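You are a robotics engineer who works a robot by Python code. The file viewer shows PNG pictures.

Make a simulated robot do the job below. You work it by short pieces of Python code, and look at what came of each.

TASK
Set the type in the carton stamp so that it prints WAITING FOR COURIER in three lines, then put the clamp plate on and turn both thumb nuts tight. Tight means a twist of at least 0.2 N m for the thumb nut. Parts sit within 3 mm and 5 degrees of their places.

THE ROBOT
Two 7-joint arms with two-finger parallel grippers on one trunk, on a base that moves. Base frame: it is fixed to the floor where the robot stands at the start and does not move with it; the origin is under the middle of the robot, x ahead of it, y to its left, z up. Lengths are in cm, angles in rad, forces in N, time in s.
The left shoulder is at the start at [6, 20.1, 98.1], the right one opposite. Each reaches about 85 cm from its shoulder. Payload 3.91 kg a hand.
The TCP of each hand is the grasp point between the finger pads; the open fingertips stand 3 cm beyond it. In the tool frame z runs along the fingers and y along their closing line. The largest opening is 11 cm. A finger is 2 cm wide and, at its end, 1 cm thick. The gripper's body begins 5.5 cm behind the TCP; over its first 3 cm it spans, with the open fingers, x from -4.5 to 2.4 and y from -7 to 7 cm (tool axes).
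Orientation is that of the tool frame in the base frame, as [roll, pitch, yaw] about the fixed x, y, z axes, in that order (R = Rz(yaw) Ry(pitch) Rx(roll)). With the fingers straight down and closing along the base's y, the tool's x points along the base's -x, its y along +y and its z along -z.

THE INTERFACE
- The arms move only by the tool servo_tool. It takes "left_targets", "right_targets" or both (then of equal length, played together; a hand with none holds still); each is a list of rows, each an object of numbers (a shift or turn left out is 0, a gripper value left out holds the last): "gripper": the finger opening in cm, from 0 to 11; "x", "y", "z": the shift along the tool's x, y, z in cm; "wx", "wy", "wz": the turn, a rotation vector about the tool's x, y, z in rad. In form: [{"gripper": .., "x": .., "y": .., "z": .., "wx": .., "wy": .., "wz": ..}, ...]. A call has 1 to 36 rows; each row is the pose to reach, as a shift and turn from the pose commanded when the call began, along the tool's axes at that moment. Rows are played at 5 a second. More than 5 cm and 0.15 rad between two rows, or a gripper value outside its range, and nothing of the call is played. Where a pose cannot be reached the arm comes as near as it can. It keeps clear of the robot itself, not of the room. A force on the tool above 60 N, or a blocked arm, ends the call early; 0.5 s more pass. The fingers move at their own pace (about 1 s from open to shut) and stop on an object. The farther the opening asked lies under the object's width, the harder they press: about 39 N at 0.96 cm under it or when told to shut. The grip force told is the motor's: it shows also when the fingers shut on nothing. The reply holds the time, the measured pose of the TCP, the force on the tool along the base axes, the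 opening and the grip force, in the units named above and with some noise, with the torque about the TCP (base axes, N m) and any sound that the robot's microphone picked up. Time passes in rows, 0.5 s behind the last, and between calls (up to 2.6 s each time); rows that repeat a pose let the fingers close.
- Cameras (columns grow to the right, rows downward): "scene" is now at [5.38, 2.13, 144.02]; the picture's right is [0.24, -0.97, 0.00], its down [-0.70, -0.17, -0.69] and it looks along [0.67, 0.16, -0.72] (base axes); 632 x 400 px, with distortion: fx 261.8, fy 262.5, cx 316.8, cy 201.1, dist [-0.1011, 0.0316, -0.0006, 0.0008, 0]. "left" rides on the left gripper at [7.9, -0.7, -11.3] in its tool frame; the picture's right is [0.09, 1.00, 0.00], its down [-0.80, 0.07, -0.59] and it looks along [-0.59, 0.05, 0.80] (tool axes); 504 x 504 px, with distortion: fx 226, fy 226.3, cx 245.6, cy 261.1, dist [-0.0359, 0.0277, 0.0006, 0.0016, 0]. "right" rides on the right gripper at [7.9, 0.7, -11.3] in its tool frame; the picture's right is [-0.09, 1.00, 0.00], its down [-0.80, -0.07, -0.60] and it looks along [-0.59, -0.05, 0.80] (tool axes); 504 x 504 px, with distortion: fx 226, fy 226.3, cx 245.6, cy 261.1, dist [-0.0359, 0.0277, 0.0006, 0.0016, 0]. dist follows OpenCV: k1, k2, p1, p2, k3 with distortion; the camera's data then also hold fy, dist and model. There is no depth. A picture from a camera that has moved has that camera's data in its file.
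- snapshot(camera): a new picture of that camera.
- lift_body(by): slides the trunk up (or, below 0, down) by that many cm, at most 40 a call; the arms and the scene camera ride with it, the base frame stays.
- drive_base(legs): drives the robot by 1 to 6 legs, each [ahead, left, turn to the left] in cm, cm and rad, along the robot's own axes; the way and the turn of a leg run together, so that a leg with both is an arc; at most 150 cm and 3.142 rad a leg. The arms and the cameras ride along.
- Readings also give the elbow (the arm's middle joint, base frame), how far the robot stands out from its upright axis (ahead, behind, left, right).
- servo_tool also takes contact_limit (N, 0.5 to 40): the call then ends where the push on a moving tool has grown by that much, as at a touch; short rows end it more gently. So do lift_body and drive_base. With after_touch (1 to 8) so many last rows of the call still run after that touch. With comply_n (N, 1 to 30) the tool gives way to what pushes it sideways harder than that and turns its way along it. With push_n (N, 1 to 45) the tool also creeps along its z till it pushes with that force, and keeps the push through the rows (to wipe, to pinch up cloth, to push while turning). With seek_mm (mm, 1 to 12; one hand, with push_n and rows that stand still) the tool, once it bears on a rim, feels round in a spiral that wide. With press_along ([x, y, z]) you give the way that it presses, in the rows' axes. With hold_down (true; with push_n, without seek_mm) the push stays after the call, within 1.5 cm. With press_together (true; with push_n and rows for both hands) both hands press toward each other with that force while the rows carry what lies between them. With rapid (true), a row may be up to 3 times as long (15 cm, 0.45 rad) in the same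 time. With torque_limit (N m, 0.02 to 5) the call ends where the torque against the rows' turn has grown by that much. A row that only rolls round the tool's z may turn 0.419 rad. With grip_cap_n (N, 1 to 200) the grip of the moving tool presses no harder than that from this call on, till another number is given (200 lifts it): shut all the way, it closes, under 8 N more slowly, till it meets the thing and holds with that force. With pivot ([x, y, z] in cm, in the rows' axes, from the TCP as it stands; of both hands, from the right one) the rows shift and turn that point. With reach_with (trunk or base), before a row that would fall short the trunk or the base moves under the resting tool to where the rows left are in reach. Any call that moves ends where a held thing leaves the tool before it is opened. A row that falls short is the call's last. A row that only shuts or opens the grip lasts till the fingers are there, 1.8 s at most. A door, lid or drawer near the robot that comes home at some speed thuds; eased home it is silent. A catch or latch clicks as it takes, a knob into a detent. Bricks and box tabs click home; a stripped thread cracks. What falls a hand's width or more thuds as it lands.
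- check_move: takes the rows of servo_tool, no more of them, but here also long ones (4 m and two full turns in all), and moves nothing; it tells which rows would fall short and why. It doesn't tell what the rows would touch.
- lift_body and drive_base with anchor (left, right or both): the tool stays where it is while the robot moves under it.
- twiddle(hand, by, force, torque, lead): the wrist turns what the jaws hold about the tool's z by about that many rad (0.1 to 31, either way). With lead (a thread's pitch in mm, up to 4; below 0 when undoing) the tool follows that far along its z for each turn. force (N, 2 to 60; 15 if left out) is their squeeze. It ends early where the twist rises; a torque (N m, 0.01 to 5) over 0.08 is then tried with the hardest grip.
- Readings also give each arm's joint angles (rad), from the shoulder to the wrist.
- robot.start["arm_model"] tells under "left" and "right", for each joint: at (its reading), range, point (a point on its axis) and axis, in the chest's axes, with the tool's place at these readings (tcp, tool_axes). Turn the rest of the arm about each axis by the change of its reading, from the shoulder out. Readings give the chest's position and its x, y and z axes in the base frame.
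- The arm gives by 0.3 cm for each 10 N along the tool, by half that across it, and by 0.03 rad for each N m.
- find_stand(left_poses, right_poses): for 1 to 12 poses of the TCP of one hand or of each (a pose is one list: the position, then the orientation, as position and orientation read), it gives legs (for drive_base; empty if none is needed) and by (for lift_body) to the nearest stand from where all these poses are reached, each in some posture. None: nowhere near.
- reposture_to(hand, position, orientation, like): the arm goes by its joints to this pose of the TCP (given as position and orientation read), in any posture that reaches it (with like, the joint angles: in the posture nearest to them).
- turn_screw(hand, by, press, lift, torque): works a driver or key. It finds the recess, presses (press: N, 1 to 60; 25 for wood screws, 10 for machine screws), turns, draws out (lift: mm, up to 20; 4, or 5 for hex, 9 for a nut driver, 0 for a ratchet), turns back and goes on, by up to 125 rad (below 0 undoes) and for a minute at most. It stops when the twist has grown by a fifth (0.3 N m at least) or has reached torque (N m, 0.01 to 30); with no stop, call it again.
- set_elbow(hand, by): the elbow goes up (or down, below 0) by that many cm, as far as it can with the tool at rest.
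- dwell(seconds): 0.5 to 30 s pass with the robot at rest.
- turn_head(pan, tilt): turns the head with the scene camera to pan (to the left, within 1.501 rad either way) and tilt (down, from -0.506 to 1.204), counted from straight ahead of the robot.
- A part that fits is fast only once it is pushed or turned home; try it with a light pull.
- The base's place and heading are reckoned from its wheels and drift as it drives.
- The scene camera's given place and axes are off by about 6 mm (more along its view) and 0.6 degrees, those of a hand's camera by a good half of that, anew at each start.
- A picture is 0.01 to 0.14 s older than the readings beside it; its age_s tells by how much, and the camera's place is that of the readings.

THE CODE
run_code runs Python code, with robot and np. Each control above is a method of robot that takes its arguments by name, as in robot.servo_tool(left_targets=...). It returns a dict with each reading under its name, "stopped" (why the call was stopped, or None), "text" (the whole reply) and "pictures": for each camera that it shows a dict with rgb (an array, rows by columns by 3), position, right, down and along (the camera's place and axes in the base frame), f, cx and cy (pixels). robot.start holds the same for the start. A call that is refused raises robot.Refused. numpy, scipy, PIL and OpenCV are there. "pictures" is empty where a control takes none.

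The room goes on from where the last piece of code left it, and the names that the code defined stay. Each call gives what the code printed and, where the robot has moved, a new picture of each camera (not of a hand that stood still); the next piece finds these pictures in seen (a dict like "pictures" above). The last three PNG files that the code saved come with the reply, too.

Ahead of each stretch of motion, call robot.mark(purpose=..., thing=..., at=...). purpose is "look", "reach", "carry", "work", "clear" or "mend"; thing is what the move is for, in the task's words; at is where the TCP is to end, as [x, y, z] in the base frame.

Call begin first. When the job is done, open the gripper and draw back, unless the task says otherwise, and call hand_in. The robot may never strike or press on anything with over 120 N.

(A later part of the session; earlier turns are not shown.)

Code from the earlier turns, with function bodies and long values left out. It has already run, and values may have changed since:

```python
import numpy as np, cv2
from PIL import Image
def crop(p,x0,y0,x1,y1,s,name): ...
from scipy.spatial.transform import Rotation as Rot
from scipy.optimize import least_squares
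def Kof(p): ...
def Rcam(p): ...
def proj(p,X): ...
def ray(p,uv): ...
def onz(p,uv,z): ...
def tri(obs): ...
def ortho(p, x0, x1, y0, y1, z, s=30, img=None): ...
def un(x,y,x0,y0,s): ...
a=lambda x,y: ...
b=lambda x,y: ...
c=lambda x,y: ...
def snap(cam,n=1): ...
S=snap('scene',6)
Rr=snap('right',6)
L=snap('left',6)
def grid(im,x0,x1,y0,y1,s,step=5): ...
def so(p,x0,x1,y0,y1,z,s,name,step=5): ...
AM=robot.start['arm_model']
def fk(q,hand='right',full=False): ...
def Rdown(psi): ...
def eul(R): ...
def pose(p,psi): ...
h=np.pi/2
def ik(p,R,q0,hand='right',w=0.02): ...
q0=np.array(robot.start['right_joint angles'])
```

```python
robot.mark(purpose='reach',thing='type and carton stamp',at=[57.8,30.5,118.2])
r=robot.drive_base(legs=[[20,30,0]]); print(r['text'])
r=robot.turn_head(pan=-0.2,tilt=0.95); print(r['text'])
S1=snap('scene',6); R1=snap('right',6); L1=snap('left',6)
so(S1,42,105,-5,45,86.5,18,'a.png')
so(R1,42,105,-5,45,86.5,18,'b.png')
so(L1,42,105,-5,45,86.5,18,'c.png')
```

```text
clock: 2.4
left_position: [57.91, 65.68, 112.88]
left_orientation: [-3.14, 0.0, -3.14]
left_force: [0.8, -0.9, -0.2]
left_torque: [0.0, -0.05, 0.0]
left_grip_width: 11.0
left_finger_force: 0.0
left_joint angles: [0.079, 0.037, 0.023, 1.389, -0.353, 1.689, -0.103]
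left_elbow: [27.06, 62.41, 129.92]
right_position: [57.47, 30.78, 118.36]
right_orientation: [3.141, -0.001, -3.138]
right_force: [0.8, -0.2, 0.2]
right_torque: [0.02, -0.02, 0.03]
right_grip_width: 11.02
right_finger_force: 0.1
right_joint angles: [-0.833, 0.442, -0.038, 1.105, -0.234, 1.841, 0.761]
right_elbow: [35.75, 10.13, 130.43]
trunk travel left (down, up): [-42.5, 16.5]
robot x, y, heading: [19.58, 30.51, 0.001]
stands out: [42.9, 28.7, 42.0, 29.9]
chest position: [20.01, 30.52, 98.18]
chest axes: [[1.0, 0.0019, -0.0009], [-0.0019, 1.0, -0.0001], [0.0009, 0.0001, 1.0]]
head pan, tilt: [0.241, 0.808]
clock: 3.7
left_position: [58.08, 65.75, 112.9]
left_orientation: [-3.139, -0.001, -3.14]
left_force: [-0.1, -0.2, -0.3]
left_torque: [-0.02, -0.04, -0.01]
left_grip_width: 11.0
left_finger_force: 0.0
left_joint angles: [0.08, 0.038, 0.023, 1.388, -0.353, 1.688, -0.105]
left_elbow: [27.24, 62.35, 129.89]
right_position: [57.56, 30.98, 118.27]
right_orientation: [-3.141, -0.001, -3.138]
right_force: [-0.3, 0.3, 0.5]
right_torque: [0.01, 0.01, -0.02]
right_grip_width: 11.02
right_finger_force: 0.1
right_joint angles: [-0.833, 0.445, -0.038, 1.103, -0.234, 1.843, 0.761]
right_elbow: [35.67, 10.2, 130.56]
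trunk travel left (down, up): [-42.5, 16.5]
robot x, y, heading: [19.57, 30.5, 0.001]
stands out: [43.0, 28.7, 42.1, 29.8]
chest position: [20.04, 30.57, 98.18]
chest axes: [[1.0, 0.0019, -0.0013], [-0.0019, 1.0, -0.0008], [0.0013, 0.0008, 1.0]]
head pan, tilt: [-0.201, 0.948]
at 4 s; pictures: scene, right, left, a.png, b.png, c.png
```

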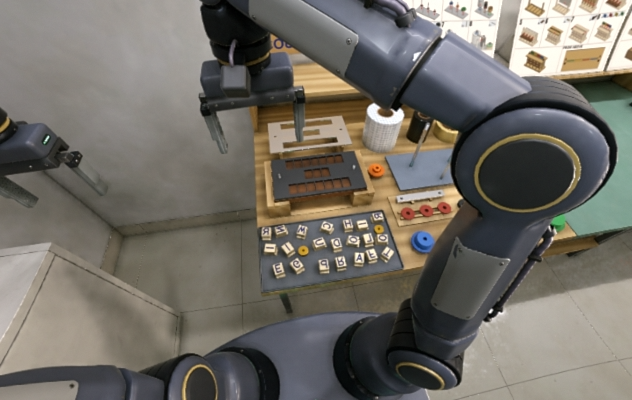

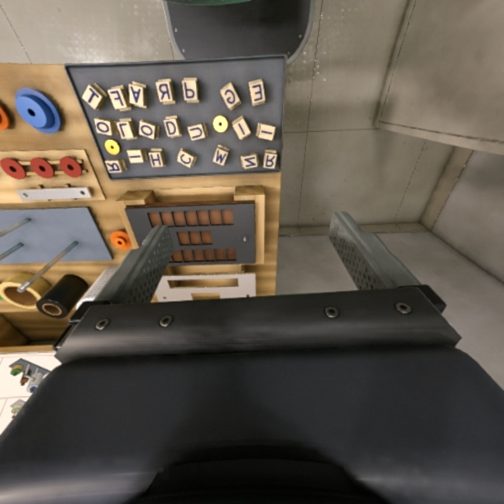

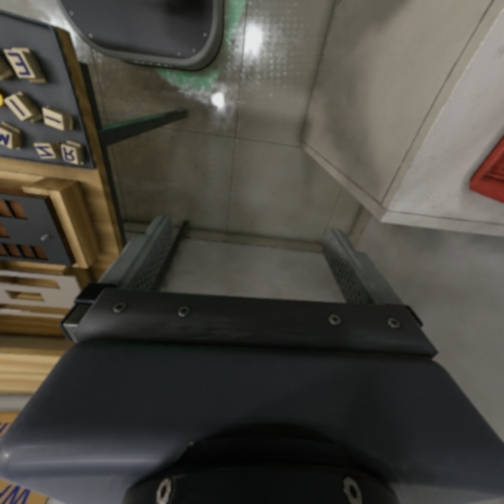

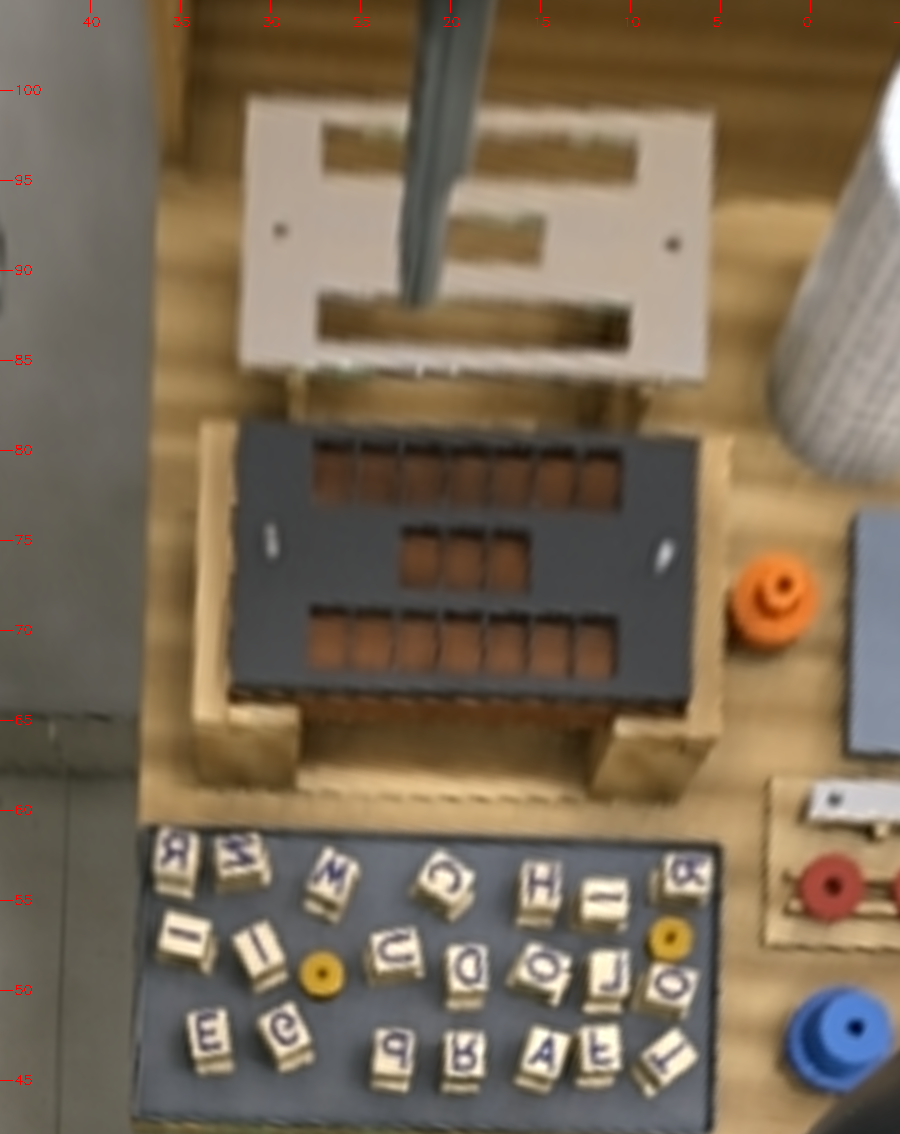

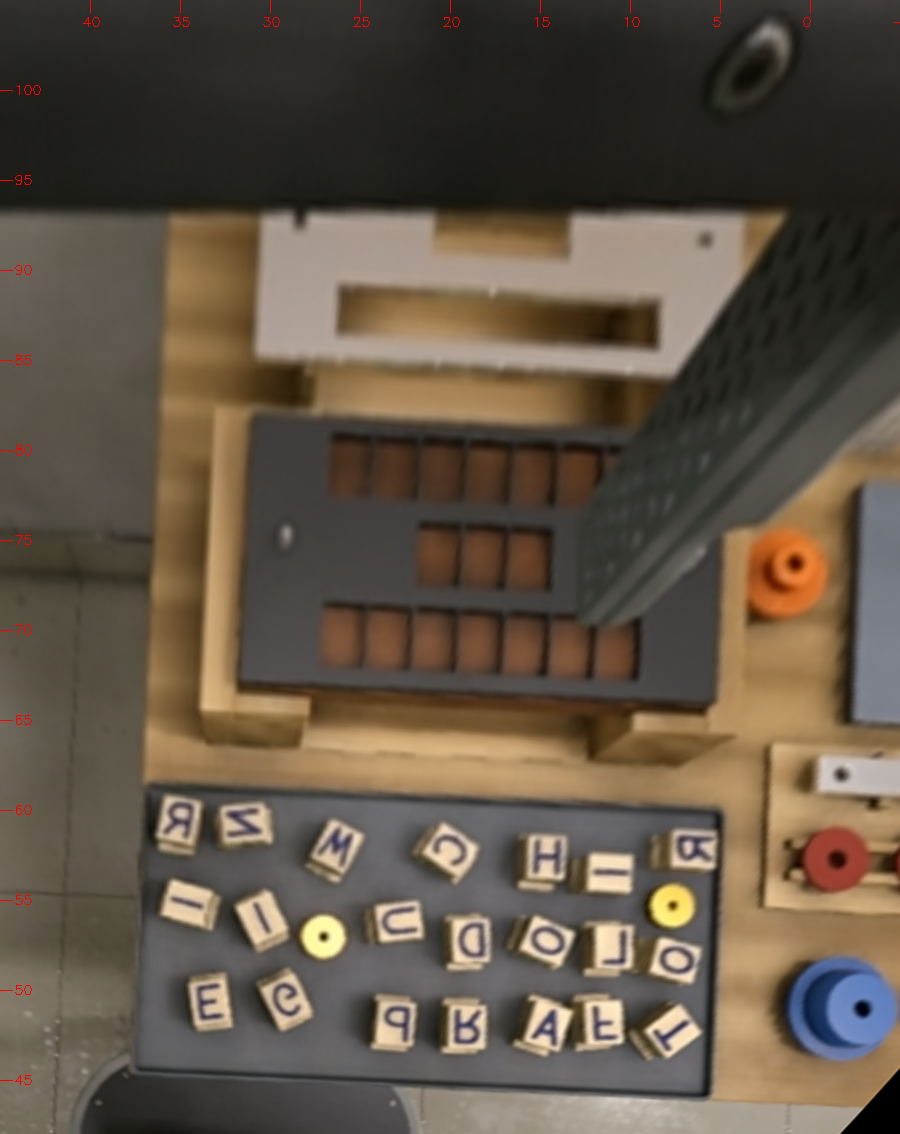

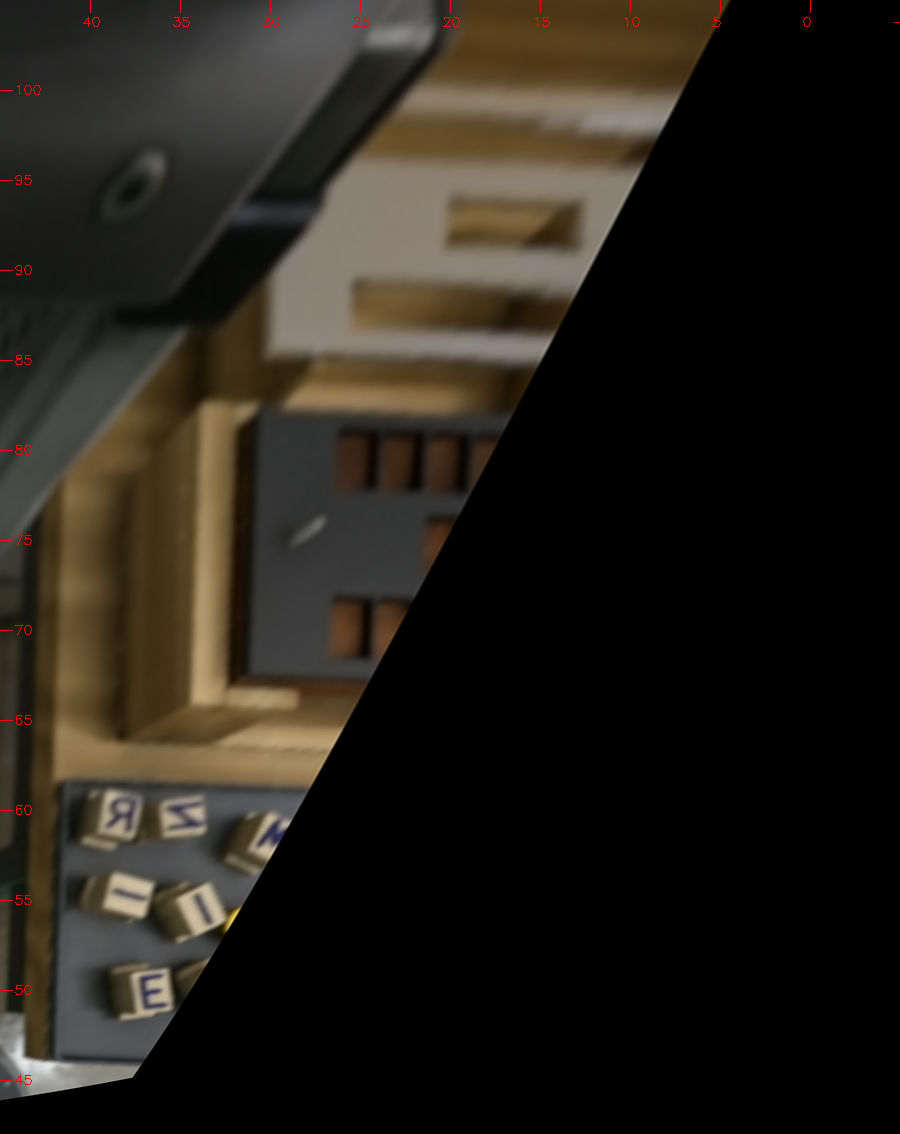

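```python
R1=snap('right',16)
so(R1,44,63,1,39,82.5,36,'a.png',2)
crop(R1,75,65,185,185,10,'b.png')
crop(R1,175,65,290,185,10,'c.png')
print({k:v for k,v in R1.items() if k!='rgb'})
```

```text
{'position': array([ 49.72,  31.68, 129.66]), 'right': array([ 0.0861,  0.9963, -0.0022]), 'down': array([ 0.8024, -0.0681,  0.593 ]), 'along': array([ 0.5906, -0.0528, -0.8053]), 'f': 226.0, 'cx': 245.6, 'cy': 261.1, 'fy': 226.3, 'dist': array([-0.0359,  0.0277,  0.0006,  0.0016,  0.    ]), 'model': 'radial', 'age_s': 0.029}
at 4 s; pictures: a.png, b.png, c.png
```

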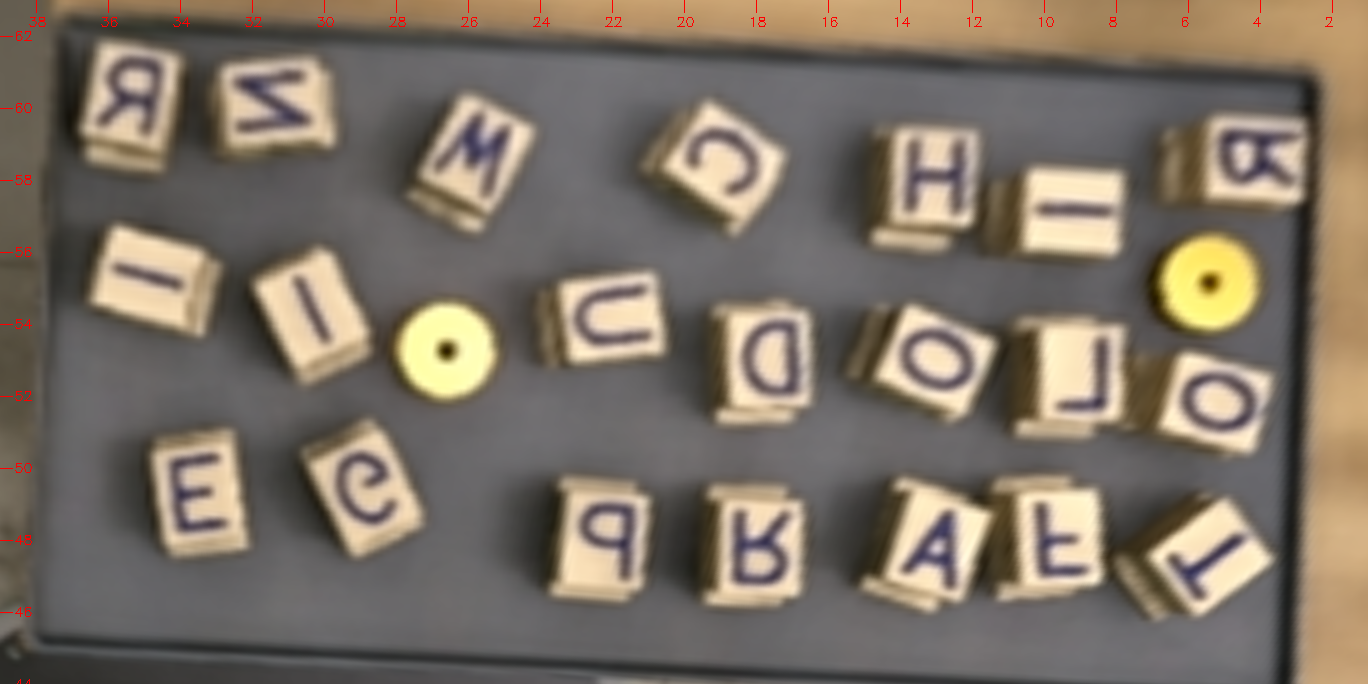

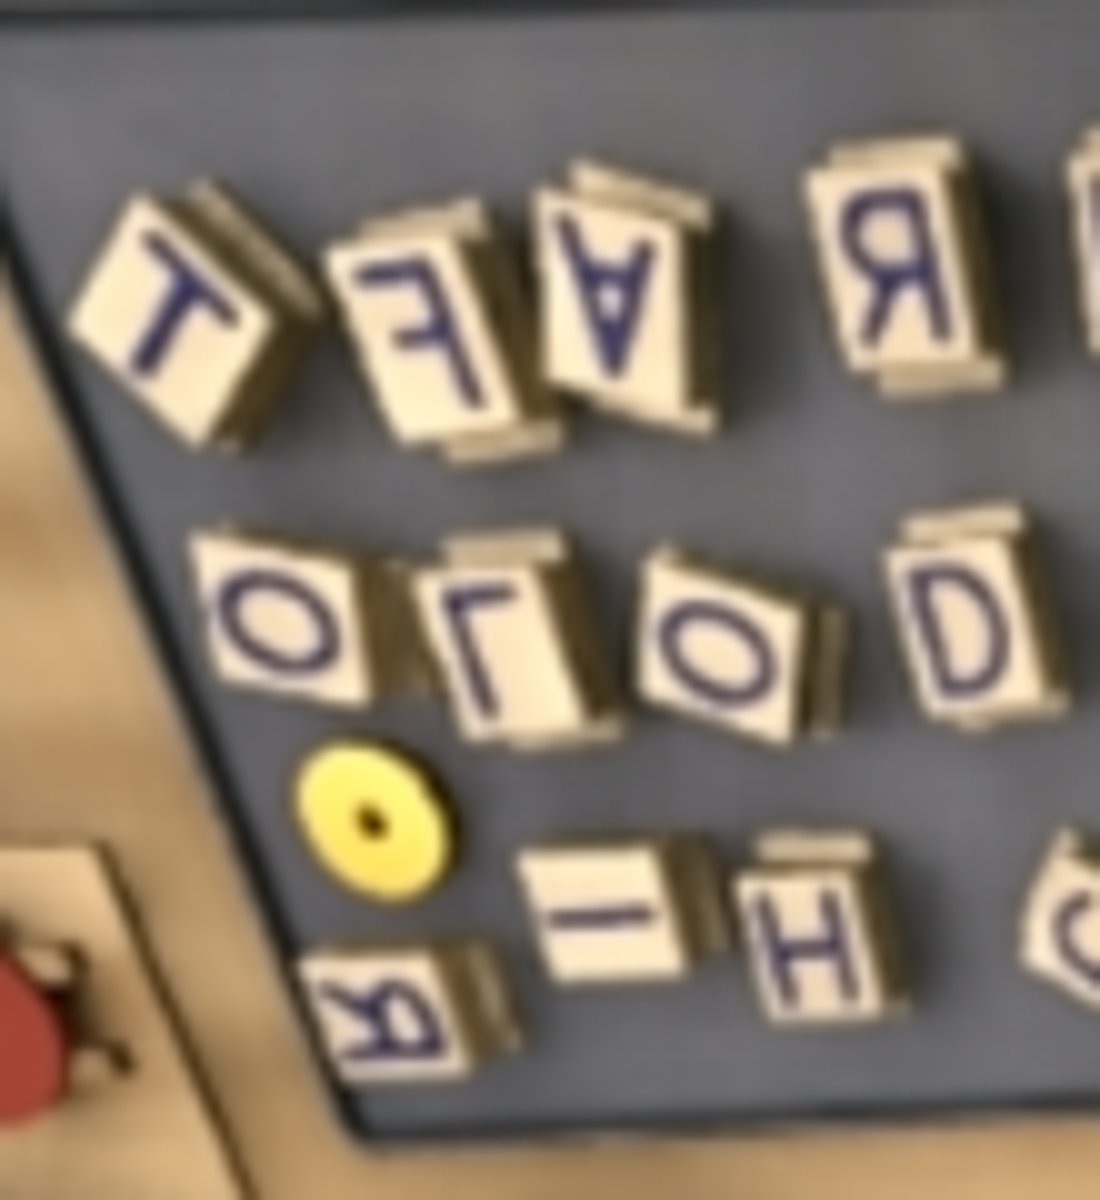

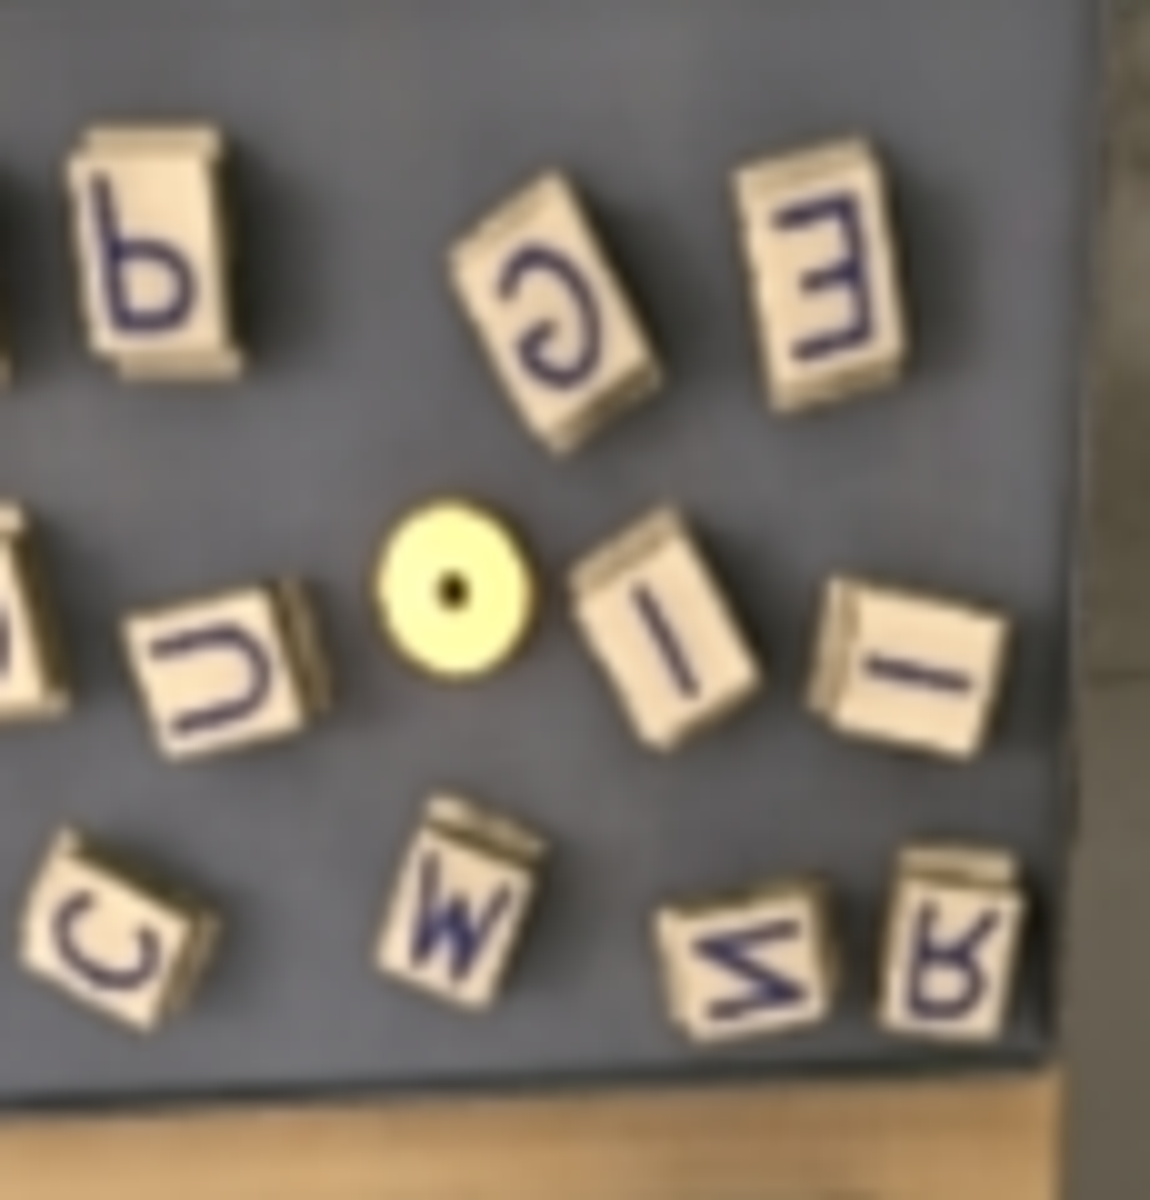

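```python
rs=[robot.snapshot(camera='right') for i in range(4)]
print(rs[0].keys()); print(rs[0]['text'])
for q in rs:
    p=q['pictures']['right']; print(p['position'],p['along'],p['right'],p['age_s'],p['rgb'][60:180,80:280].mean())
d=rs[0]['pictures']['right']['rgb'].astype(float)-rs[1]['pictures']['right']['rgb']; print(d.std())
print(seen['right']['position'],seen['scene']['position'],S1['position'],L1['position'])
q=np.array(r['right_joint angles']); ch=np.array(r['chest position']); CA=np.array(r['chest axes'])
print(ch+CA.T@fk(q)[0], ch+CA@fk(q)[0], r['right_position'])
```

```text
dict_keys(['stopped', 'text', 'taken', 'pictures'])
taken
[ 49.72  31.68 129.66] [ 0.5906 -0.0528 -0.8053] [ 0.0861  0.9963 -0.0022] 0.029 108.82715277777778
[ 49.72  31.68 129.66] [ 0.5906 -0.0528 -0.8053] [ 0.0861  0.9963 -0.0022] 0.029 112.87338888888888
[ 49.72  31.68 129.66] [ 0.5906 -0.0528 -0.8053] [ 0.0861  0.9963 -0.0022] 0.029 117.83184722222222
[ 49.72  31.68 129.66] [ 0.5906 -0.0528 -0.8053] [ 0.0861  0.9963 -0.0022] 0.029 115.88966666666667
1.888412941210424
[ 49.72  31.68 129.66] [ 24.47  29.15 142.9 ] [ 24.47  29.15 142.9 ] [ 50.18  65.07 124.12]
[ 57.42437574  30.81009961 118.39807917] [ 57.37226319  30.63571117 118.49545545] [57.56, 30.98, 118.27]
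at 4 s; pictures: none, as the robot has not moved
```

```python
LOG=[]
class Hand: pass
H={'right':Hand(),'left':Hand()}
def meas(r,hand='right'):
    return np.array(r[hand+'_position'],float), Rot.from_euler('xyz',r[hand+'_orientation']).as_matrix()
H['right'].p=np.array([57.53,30.9,118.33]); H['right'].R=Rot.from_euler('xyz',[np.pi,-0.001,-3.138]).as_matrix(); H['right'].g=11
H['left'].p=np.array([58.03,65.73,112.88]); H['left'].R=Rot.from_euler('xyz',[-3.14,-0.0005,-3.14]).as_matrix(); H['left'].g=11
def psi_of(R): return np.arctan2(-R[1,0],-R[0,0])
H['right'].psi=psi_of(H['right'].R)
def mkrows(poses,hand='right'):
    hd=H[hand]; rows=[]
    for p,R,g in poses:
        d=hd.R.T@(np.array(p,float)-hd.p); w=Rot.from_matrix(hd.R.T@R).as_rotvec()
        row=dict(x=float(d[0]),y=float(d[1]),z=float(d[2]),wx=float(w[0]),wy=float(w[1]),wz=float(w[2]))
        if g is not None: row['gripper']=float(g)
        rows.append(row)
    return rows
def brief(r,hand='right'):
    p,R=meas(r,hand); hd=H[hand]
    print('t',r['clock'],'stop',r['stopped'],'p',p,'dp',np.round(p-hd.p,2),'dw',np.round(Rot.from_matrix(R@hd.R.T).as_rotvec(),4),'F',r[hand+'_force'],'T',r[hand+'_torque'],'w',r[hand+'_grip_width'],'gf',r[hand+'_finger_force'],'q',r[hand+'_joint angles'], {k:v for k,v in r.items() if 'sound' in k or 'mean' in k})
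def play(poses,hand='right',**kw):
    global last
    rows=mkrows(poses,hand); r=robot.servo_tool(**{hand+'_targets':rows},**kw); hd=H[hand]
    if r['stopped'] is None and not kw.get('push_n') and not kw.get('comply_n'):
        hd.p=np.array(poses[-1][0],float); hd.R=poses[-1][1]
    else:
        hd.p,hd.R=meas(r,hand)
    for _,_,g in poses:
        if g is not None: hd.g=g
    if hand=='right': hd.psi=hd.psi+(psi_of(hd.R)-hd.psi+np.pi)%(2*np.pi)-np.pi if not hasattr(hd,'psi_to') else hd.psi_to+(psi_of(hd.R)-hd.psi_to+np.pi)%(2*np.pi)-np.pi
    LOG.append((hand,hd.p.copy(),hd.R.copy(),{k:v for k,v in r.items() if k!='pictures'})); last=r
    brief(r,hand); return r
def smooth(t): return t*t*(3-2*t)
def curve(ctrl,n=400):
    # Bezier through control points
    from scipy.special import comb
    ctrl=np.array(ctrl,float); m=len(ctrl)-1; t=np.linspace(0,1,n)[:,None]
    return sum(comb(m,i)*t**i*(1-t)**(m-i)*ctrl[i] for i in range(m+1))
def path(pts,psi1,g=None,tw=(0,1),gw=(0,1),vmax=4.0,wmax=0.14,nmin=3):
    # pts: dense polyline from the commanded position; turn about z to psi1 within share tw of the way
    hd=H['right']; pts=np.array(pts,float); s=np.r_[0,np.cumsum(np.linalg.norm(np.diff(pts,axis=0),axis=1))]
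    u=s/max(s[-1],1e-9) if s[-1]>1e-6 else np.linspace(0,1,len(s))
    fr=np.clip((u-tw[0])/(tw[1]-tw[0]),0,1); ps=hd.psi+(psi1-hd.psi)*fr
    cost=np.r_[0,np.cumsum(np.maximum(np.diff(s)/vmax,np.abs(np.diff(ps))/wmax))]+1e-9*np.arange(len(s))
    T=cost[-1]; ramp=min(2.5,T) ; n=max(nmin,int(np.ceil(T+ramp)))
    tt=np.arange(1,n+1)/n*(T+ramp)
    cc=np.where(tt<ramp,tt**2/(2*ramp),np.where(tt>T,T-(T+ramp-tt)**2/(2*ramp),tt-ramp/2))
    tilt=Rot.from_matrix(hd.R@Rdown(hd.psi).T).as_rotvec()
    out=[]
    for cval in cc:
        p=np.array([np.interp(cval,cost,pts[:,i]) for i in range(3)]); a_=np.interp(cval,cost,ps); uu=np.interp(cval,cost,u)
        R=Rot.from_rotvec(tilt*(1-uu)).as_matrix()@Rdown(a_)
        gg=None if g is None else hd.g+(g-hd.g)*np.clip((uu-gw[0])/(gw[1]-gw[0]),0,1)
        out.append((p,R,gg))
    hd.psi_to=psi1
    return out
def line(p1): return curve([H['right'].p,p1])
VIEWS=[]
def view(n=6,tag=''):
    p=snap('right',n); p['tcp'],p['Rt']=meas(last); p['cmd']=(H['right'].p.copy(),H['right'].R.copy()); p['q']=last['right_joint angles']; p['tag']=tag; p['w']=last['right_grip_width']
    VIEWS.append(p); return p
last=r; V0=view(12,'high')
robot.mark(purpose='reach',thing='type W',at=[58.7,25.7,84.5])
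ps=path(curve([H['right'].p,[59,24,111],[60,22,102]]),np.radians(25),g=6)
print(len(ps),robot.check_move(right_targets=mkrows(ps))['text'])
r=play(ps); V1=view(8,'mid')
so(V1,44,84,1,39,82.5,30,'a.png',2)
```

```text
8 every row is in reach
t 7.1 stop None p [ 59.85  21.81 101.95] dp [-0.15 -0.19 -0.05] dw [-0.004   0.0025 -0.0017] F [-0.5, 0.1, -0.2] T [-0.04, 0.04, 0.02] w 6.02 gf 0.1 q [-0.555, 0.318, -0.054, 1.684, -0.298, 1.328, 0.171] {}
at 7 s; pictures: scene, right, a.png
```

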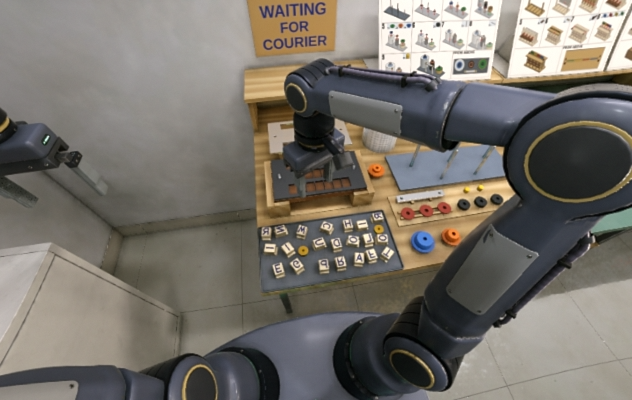

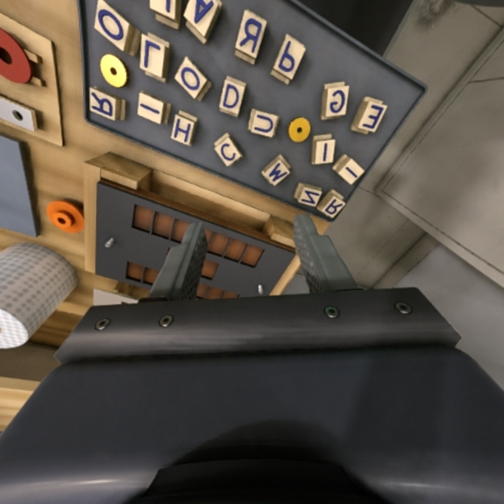

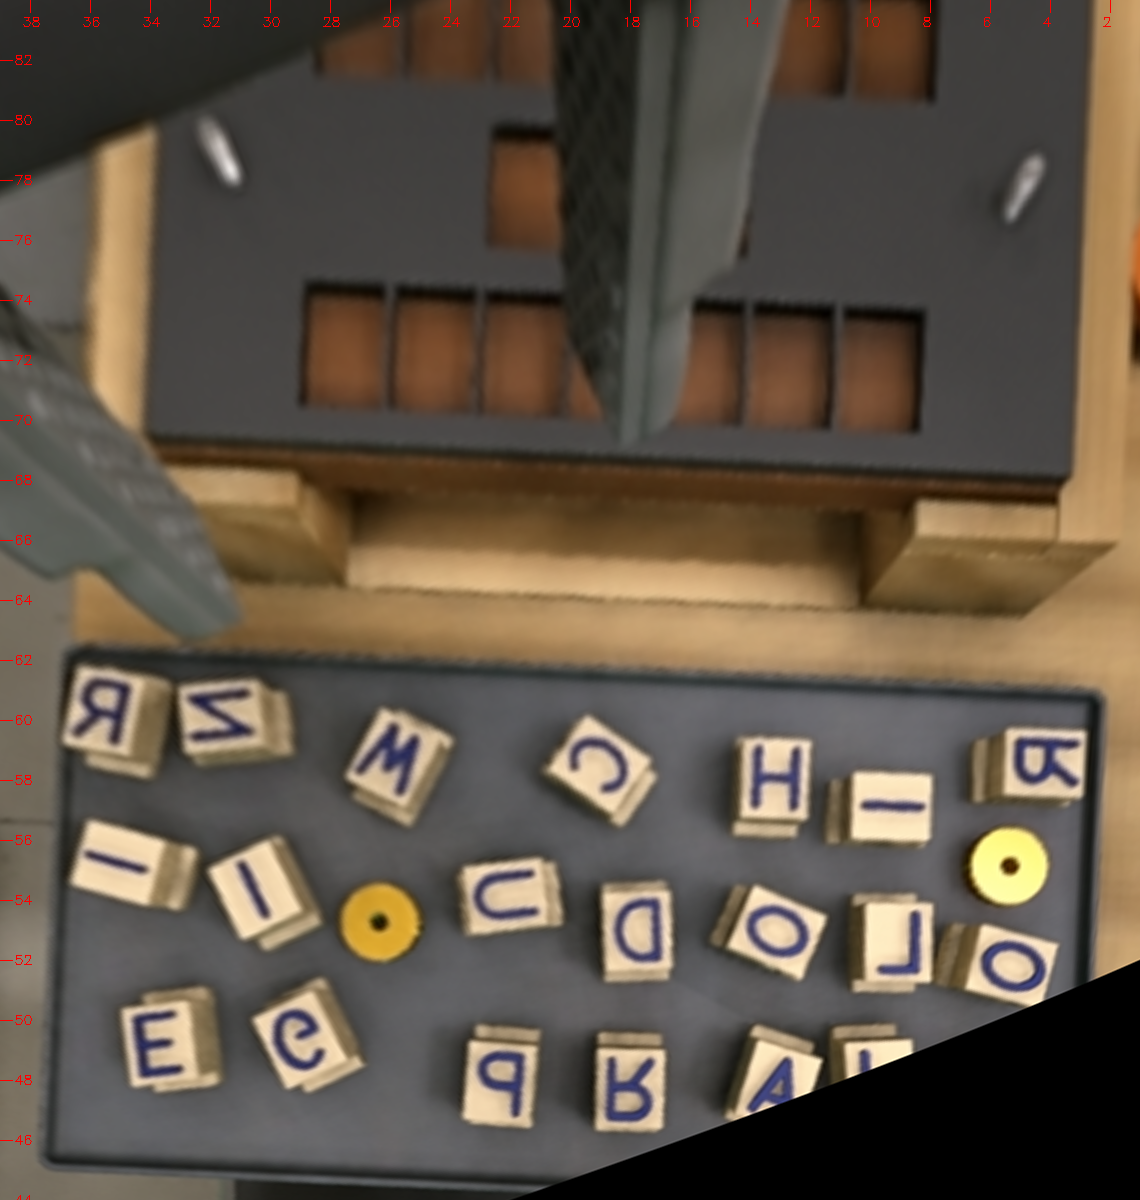

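```python
BL={'R1':(60.3,35.3,-7),'N':(60.2,31.5,95),'W':(58.7,25.8,-27),'C':(58.5,19.0,55),'H':(58.1,13.1,0),'I1':(57.2,9.2,88),'R2':(58.6,4.2,90),
'I2':(55.3,34.9,75),'I3':(54.4,30.3,25),'U':(54.2,22.0,-84),'D':(53.0,17.6,0),'O1':(53,13,68),'L':(52.6,9,0),'O2':(51.8,5.2,78),
'E':(49.3,33.6,187),'G':(49.4,28.9,207),'P':(47.9,22.2,-3),'R3':(47.8,17.9,180),'A':(47.7,13.1,-20),'F':(48,9.7,183),'T':(47.6,5.3,130)}
def glyph_c(p,x,y,z=82.7,s=30,rad=1.3):
    for it in range(3):
        im=ortho(p,x-2,x+2,y-2,y+2,z,s).astype(float)
        bl=im[...,2]-im[...,0]; 
        n=im.shape[0]; xs=x+2-(np.arange(n)+.5)/s; ys=y+2-(np.arange(n)+.5)/s; XX,YY=np.meshgrid(xs,ys,indexing='ij')
        m=(np.hypot(XX-x,YY-y)<rad)
        w=np.clip(im[...,2]-im[...,1]-8,0,None)*m*(bl>15)
        if w.sum()<1: return None
        x,y=(w*XX).sum()/w.sum(),(w*YY).sum()/w.sum()
    return proj(p,[x,y,z])[0]
for k,(x,y,t) in BL.items():
    if k in('A','F','T'): continue
    u0=glyph_c(V0,x,y); u1=glyph_c(V1,x,y)
    X,e=tri([(V0,u0),(V1,u1)]); print(k,np.round(X,2),e)
so(V1,62,82,2,36,86.5,36,'a.png',2); so(V0,62,96,2,36,86.5,36,'b.png',2)
```

```text
Traceback (most recent call last):
  File "code11", line 18, in <module>
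    X,e=tri([(V0,u0),(V1,u1)]); print(k,np.round(X,2),e)
        ~~~^^^^^^^^^^^^^^^^^^^
  File "code2", line 23, in tri
    d=ray(p,uv)[0]; M=np.eye(3)-np.outer(d,d); A+=M; b+=M@p['position']
      ~~~^^^^^^
  File "code2", line 15, in ray
    uv=np.array(uv,float).reshape(-1,1,2)
ValueError: cannot reshape array of size 1 into shape (1,2)
at 7 s; pictures: none, as the robot has not moved
```

```python
def glyph_c(p,x,y,z=82.7,s=30,rad=1.3):
    for it in range(3):
        im=ortho(p,x-2,x+2,y-2,y+2,z,s).astype(float)
        n=im.shape[0]; xs=x+2-(np.arange(n)+.5)/s; ys=y+2-(np.arange(n)+.5)/s; XX,YY=np.meshgrid(xs,ys,indexing='ij')
        m=(np.hypot(XX-x,YY-y)<rad)
        w=np.clip((im[...,2]+5)/(im[...,1]+5)-1.0,0,None)*m
        w=np.where(w>0.25*w.max(),w,0)
        x,y=(w*XX).sum()/w.sum(),(w*YY).sum()/w.sum()
    return proj(p,[x,y,z])[0]
for k,(x,y,t) in BL.items():
    if k in('A','F','T'): continue
    u0=glyph_c(V0,x,y); u1=glyph_c(V1,x,y)
    X,e=tri([(V0,u0),(V1,u1)]); print(k,np.round(X,2),e)
so(V1,62,82,2,36,86.5,36,'a.png',2); so(V0,62,96,2,36,86.5,36,'b.png',2)
```

```text
R1 [60.28 35.31 82.62] [array([-0. ,  0.5]), array([ 0.3, -0.6])]
N [60.07 31.49 83.11] [array([-0. , -0.2]), array([-0.1,  0.2])]
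W [58.88 25.7  82.78] [array([-0. , -0.2]), array([-0.1,  0.3])]
C [58.6  19.01 86.91] [array([-1.2, -4.6]), array([-1.6,  7.6])]
H [57.87 13.35 83.74] [array([-0. , -0.2]), array([-0.1,  0.3])]
I1 [57.09  9.36 82.9 ] [array([-0. , -0.1]), array([-0. ,  0.2])]
R2 [58.3   5.23 84.56] [array([-0. , -0.2]), array([-0.1,  0.3])]
code12:9: RuntimeWarning: invalid value encountered in scalar divide
  x,y=(w*XX).sum()/w.sum(),(w*YY).sum()/w.sum()
Traceback (most recent call last):
  File "code12", line 13, in <module>
    u0=glyph_c(V0,x,y); u1=glyph_c(V1,x,y)
  File "code12", line 4, in glyph_c
    im=ortho(p,x-2,x+2,y-2,y+2,z,s).astype(float)
       ~~~~~^^^^^^^^^^^^^^^^^^^^^^^
  File "code2", line 28, in ortho
    H=int((x1-x0)*s); W=int((y1-y0)*s)
ValueError: cannot convert float NaN to integer
at 7 s; pictures: none, as the robot has not moved
```

```python
so(V1,62,82,2,36,86.5,36,'a.png',2); so(V0,62,96,2,36,86.5,36,'b.png',2)
crop(V1,80,150,310,310,5,'c.png')
```

```text
at 7 s; pictures: a.png, b.png, c.png
```

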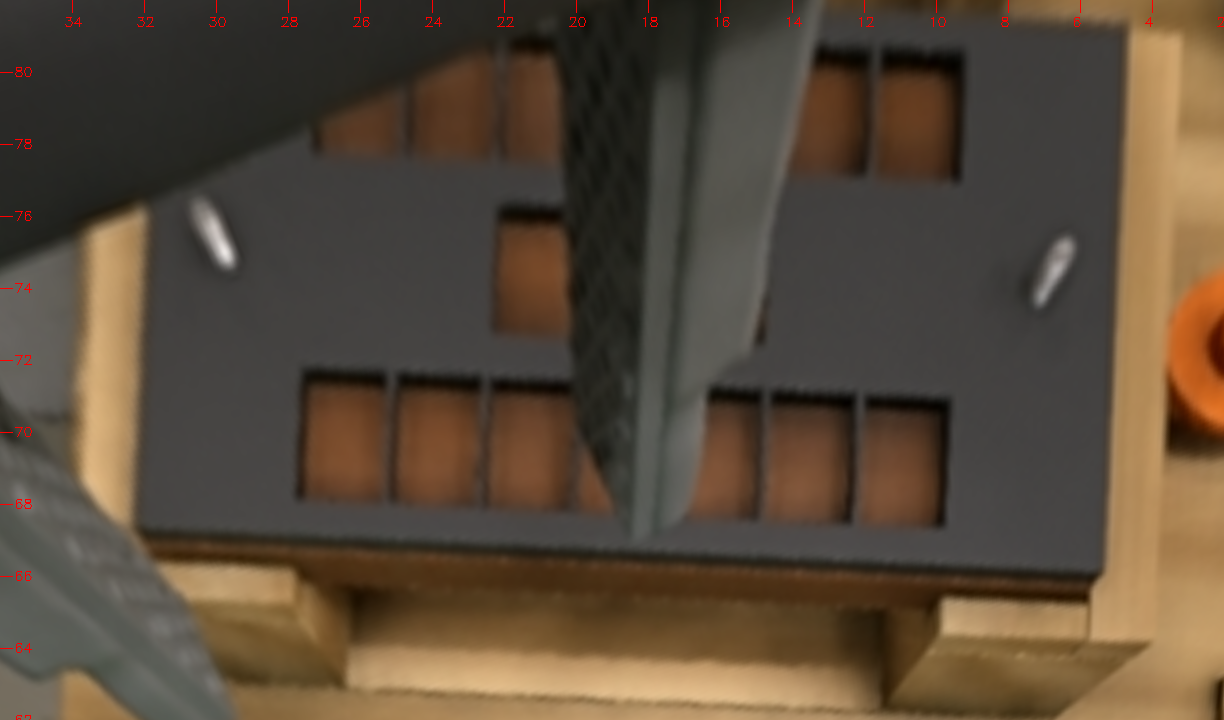

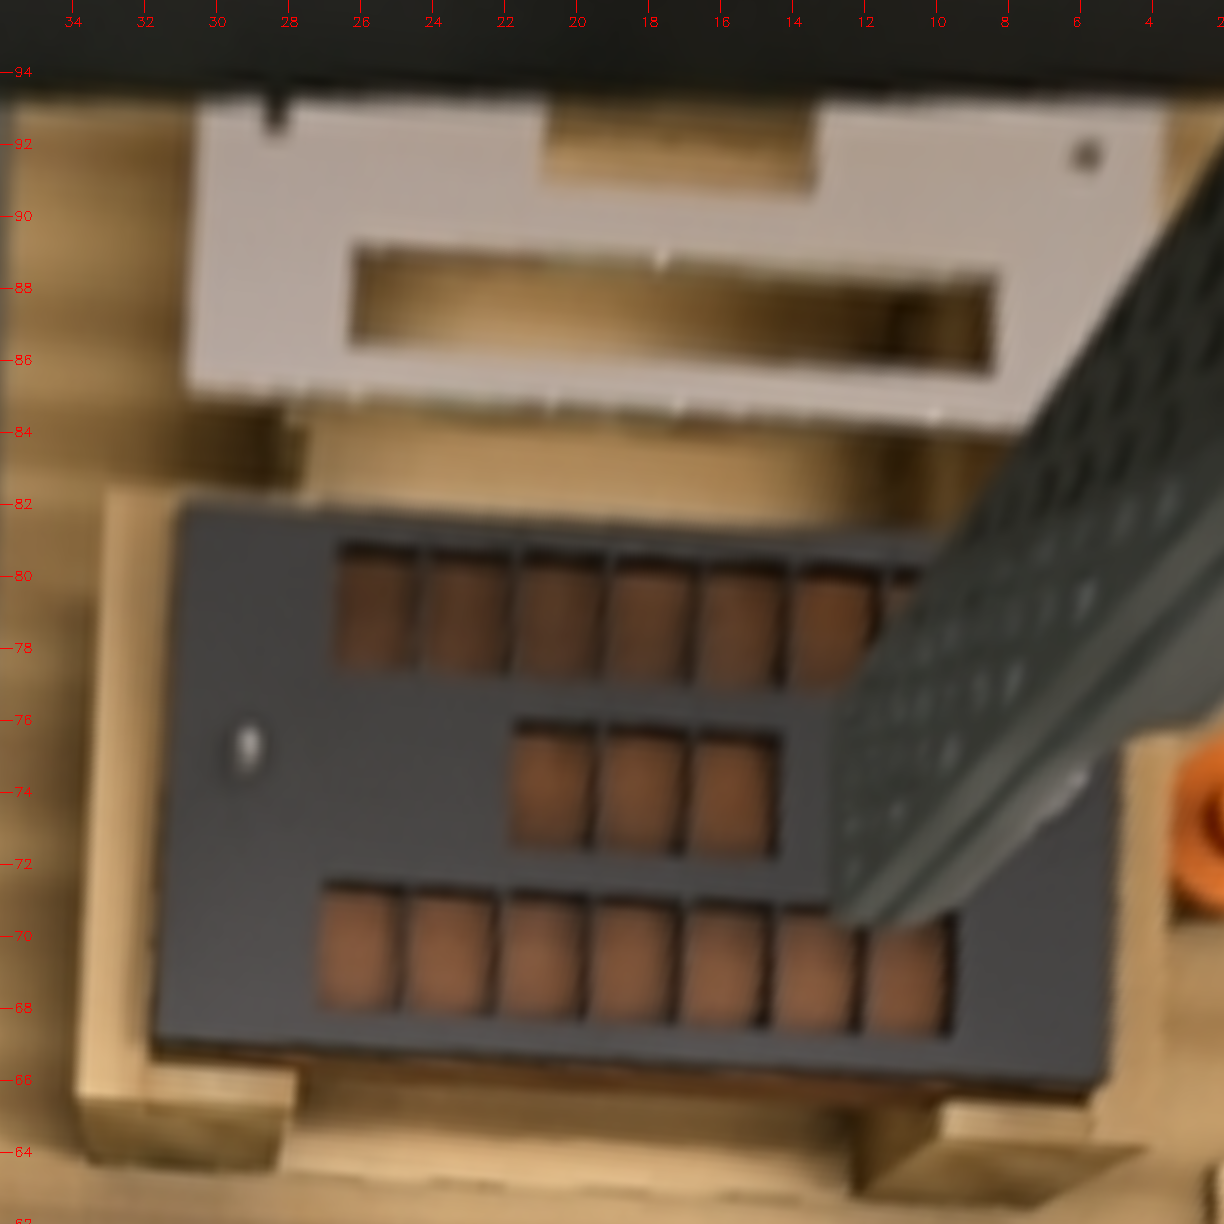

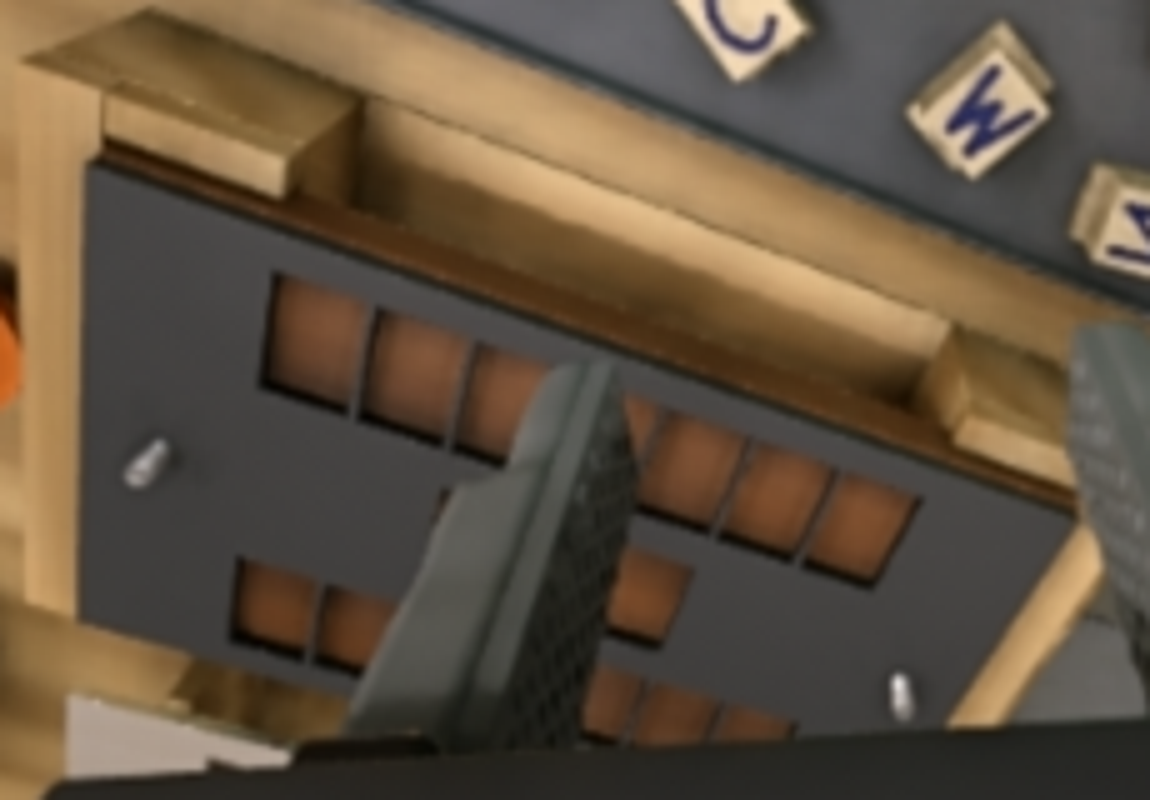

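```python
from scipy.ndimage import map_coordinates, gaussian_filter
import scipy.sparse as sp
def lum(p):
    if 'Y' not in p:
        im=p['rgb'].astype(float); p['Y']=im@np.array([.299,.587,.114]); p['RB']=im[...,0]-im[...,2]
    return p['Y']
def rz(a): c_,s_=np.cos(a),np.sin(a); return np.array([[c_,-s_,0],[s_,c_,0],[0,0,1.]])
def rv(w): return Rot.from_rotvec(w).as_matrix()
for v in VIEWS: print(np.round(v['Rt'].T@(v['position']-v['tcp']),2), np.round(Rot.from_matrix(v['Rt'].T@Rcam(v).T).as_euler('xyz'),4))
MN_t=np.array([7.9,0.7,-11.3]); MN_R=Rot.from_matrix([v['Rt'].T@Rcam(v).T for v in VIEWS]).mean().as_matrix()
def handpose(v):
    Rc=Rcam(v).T@MN_R.T; pc=v['position']-Rc@MN_t
    R=Rot.from_matrix([Rc,v['Rt']]).mean().as_matrix(); return (pc+v['tcp'])/2,R
MOUNT=np.zeros(6)
def camof(v,hp,hR,mount=None):
    m=MOUNT if mount is None else mount
    c=dict(v); Rc=hR@rv(m[3:])@MN_R; c['position']=hp+hR@(MN_t+m[:3]); c['right'],c['down'],c['along']=Rc.T; return c
def camv(v,e=None,mount=None):
    hp,hR=handpose(v); e=v.get('e',np.zeros(6)) if e is None else e
    return camof(v,hp+e[:3],rv(e[3:])@hR,mount)
def findedge(img,uv,nrm,pol,rad,thr):
    # subpixel edge along nrm; pol +1: brighter along nrm
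    ts=np.arange(-rad-.75,rad+.76,.25); tg=np.c_[-nrm[:,1],nrm[:,0]]
    prof=0
    for o in (-.7,0,.7):
        P=uv[:,None,:]+ts[None,:,None]*nrm[:,None,:]+o*tg[:,None,:]
        prof=prof+map_coordinates(img,[P[...,1],P[...,0]],order=3,prefilter=False,mode='nearest')/3
    g=(prof[:,4:]-prof[:,:-4])*pol[:,None]; tt=ts[2:-2]
    i=np.argmax(g*np.exp(-(tt/(rad*1.5))**2)[None],1); ar=np.arange(len(i))
    for _ in range(3):
        i=np.clip(i,1,len(tt)-2); i=i+(g[ar,i+1]>g[ar,i])*1-((g[ar,i-1]>g[ar,i])&(g[ar,i+1]<=g[ar,i]))*1
    ok=(i>0)&(i<len(tt)-1); i=np.clip(i,1,len(tt)-2)
    a_,b_,c_=g[ar,i-1],g[ar,i],g[ar,i+1]; den=a_-2*b_+c_
    off=np.where(den<-1e-9,0.5*(a_-c_)/np.minimum(den,-1e-9),0)
    t=tt[i]+np.clip(off,-1,1)*.25
    return t,ok&(b_>thr),b_
def inpoly(uv,poly): 
    from matplotlib.path import Path
    return Path(poly).contains_points(uv)
def hullmask(uv,pts):
    hl=cv2.convexHull(np.array(pts,np.float32)); return np.array([cv2.pointPolygonTest(hl,(float(u),float(w)),True) for u,w in uv])
def boxpts(x0,x1,y0,y1,z0,z1): return np.array([[x,y,z] for x in(x0,x1) for y in(y0,y1) for z in(z0,z1)],float)
def gripmask(v):
    c=camof(v,np.zeros(3),np.eye(3)); m=np.zeros((504,504),np.uint8); w=v['w']/2
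    for s_ in(-1,1):
        for pts in (np.r_[boxpts(-1,1,s_*w,s_*(w+1.0),3,3),boxpts(-1.1,1.1,s_*w,s_*(w+1.3),0.3,0.3)],np.r_[boxpts(-1.1,1.1,s_*w,s_*(w+1.7),0.5,0.5),boxpts(-1.3,1.3,s_*w,s_*(w+2.2),-5.5,-5.5)]):
            cv2.fillConvexPoly(m,cv2.convexHull(np.round(proj(c,pts)).astype(np.int32)),255)
    cv2.fillConvexPoly(m,np.array([[60,300],[445,280],[504,350],[504,504],[0,504],[0,380]],np.int32),255)
    return cv2.dilate(m,np.ones((7,7),np.uint8))
def overlay(v,segs,box,s,name,pts=None,cam=None):
    x0,y0,x1,y1=box; im=np.array(Image.fromarray(v['rgb']).crop(box).resize(((x1-x0)*s,(y1-y0)*s),Image.BICUBIC)); cam=cam or camv(v)
    for A,B in segs:
        uv=proj(cam,np.linspace(A,B,6)); q=((uv-[x0,y0]+.5)*s-.5)
        cv2.polylines(im,[np.round(q*16).astype(np.int32)],False,(0,255,0),1,cv2.LINE_AA,4)
    if pts is not None:
        for u in (pts-[x0,y0]+.5)*s-.5: cv2.circle(im,tuple(np.round(u*16).astype(int)),20,(255,0,0),-1,cv2.LINE_AA,4)
    Image.fromarray(im).save(name)
m=gripmask(V1); im=V1['rgb'].copy(); im[(m>0)&(cv2.erode(m,np.ones((3,3),np.uint8))==0)]=(255,0,0)
Image.fromarray(im).resize((1008,1008)).save('a.png')
```

```text
[  7.85   0.72 -11.38] [-6.3570e-01 -1.5000e-03  1.6606e+00]
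[  7.86   0.81 -11.42] [-0.6375  0.0025  1.6589]
at 7 s; pictures: a.png
```

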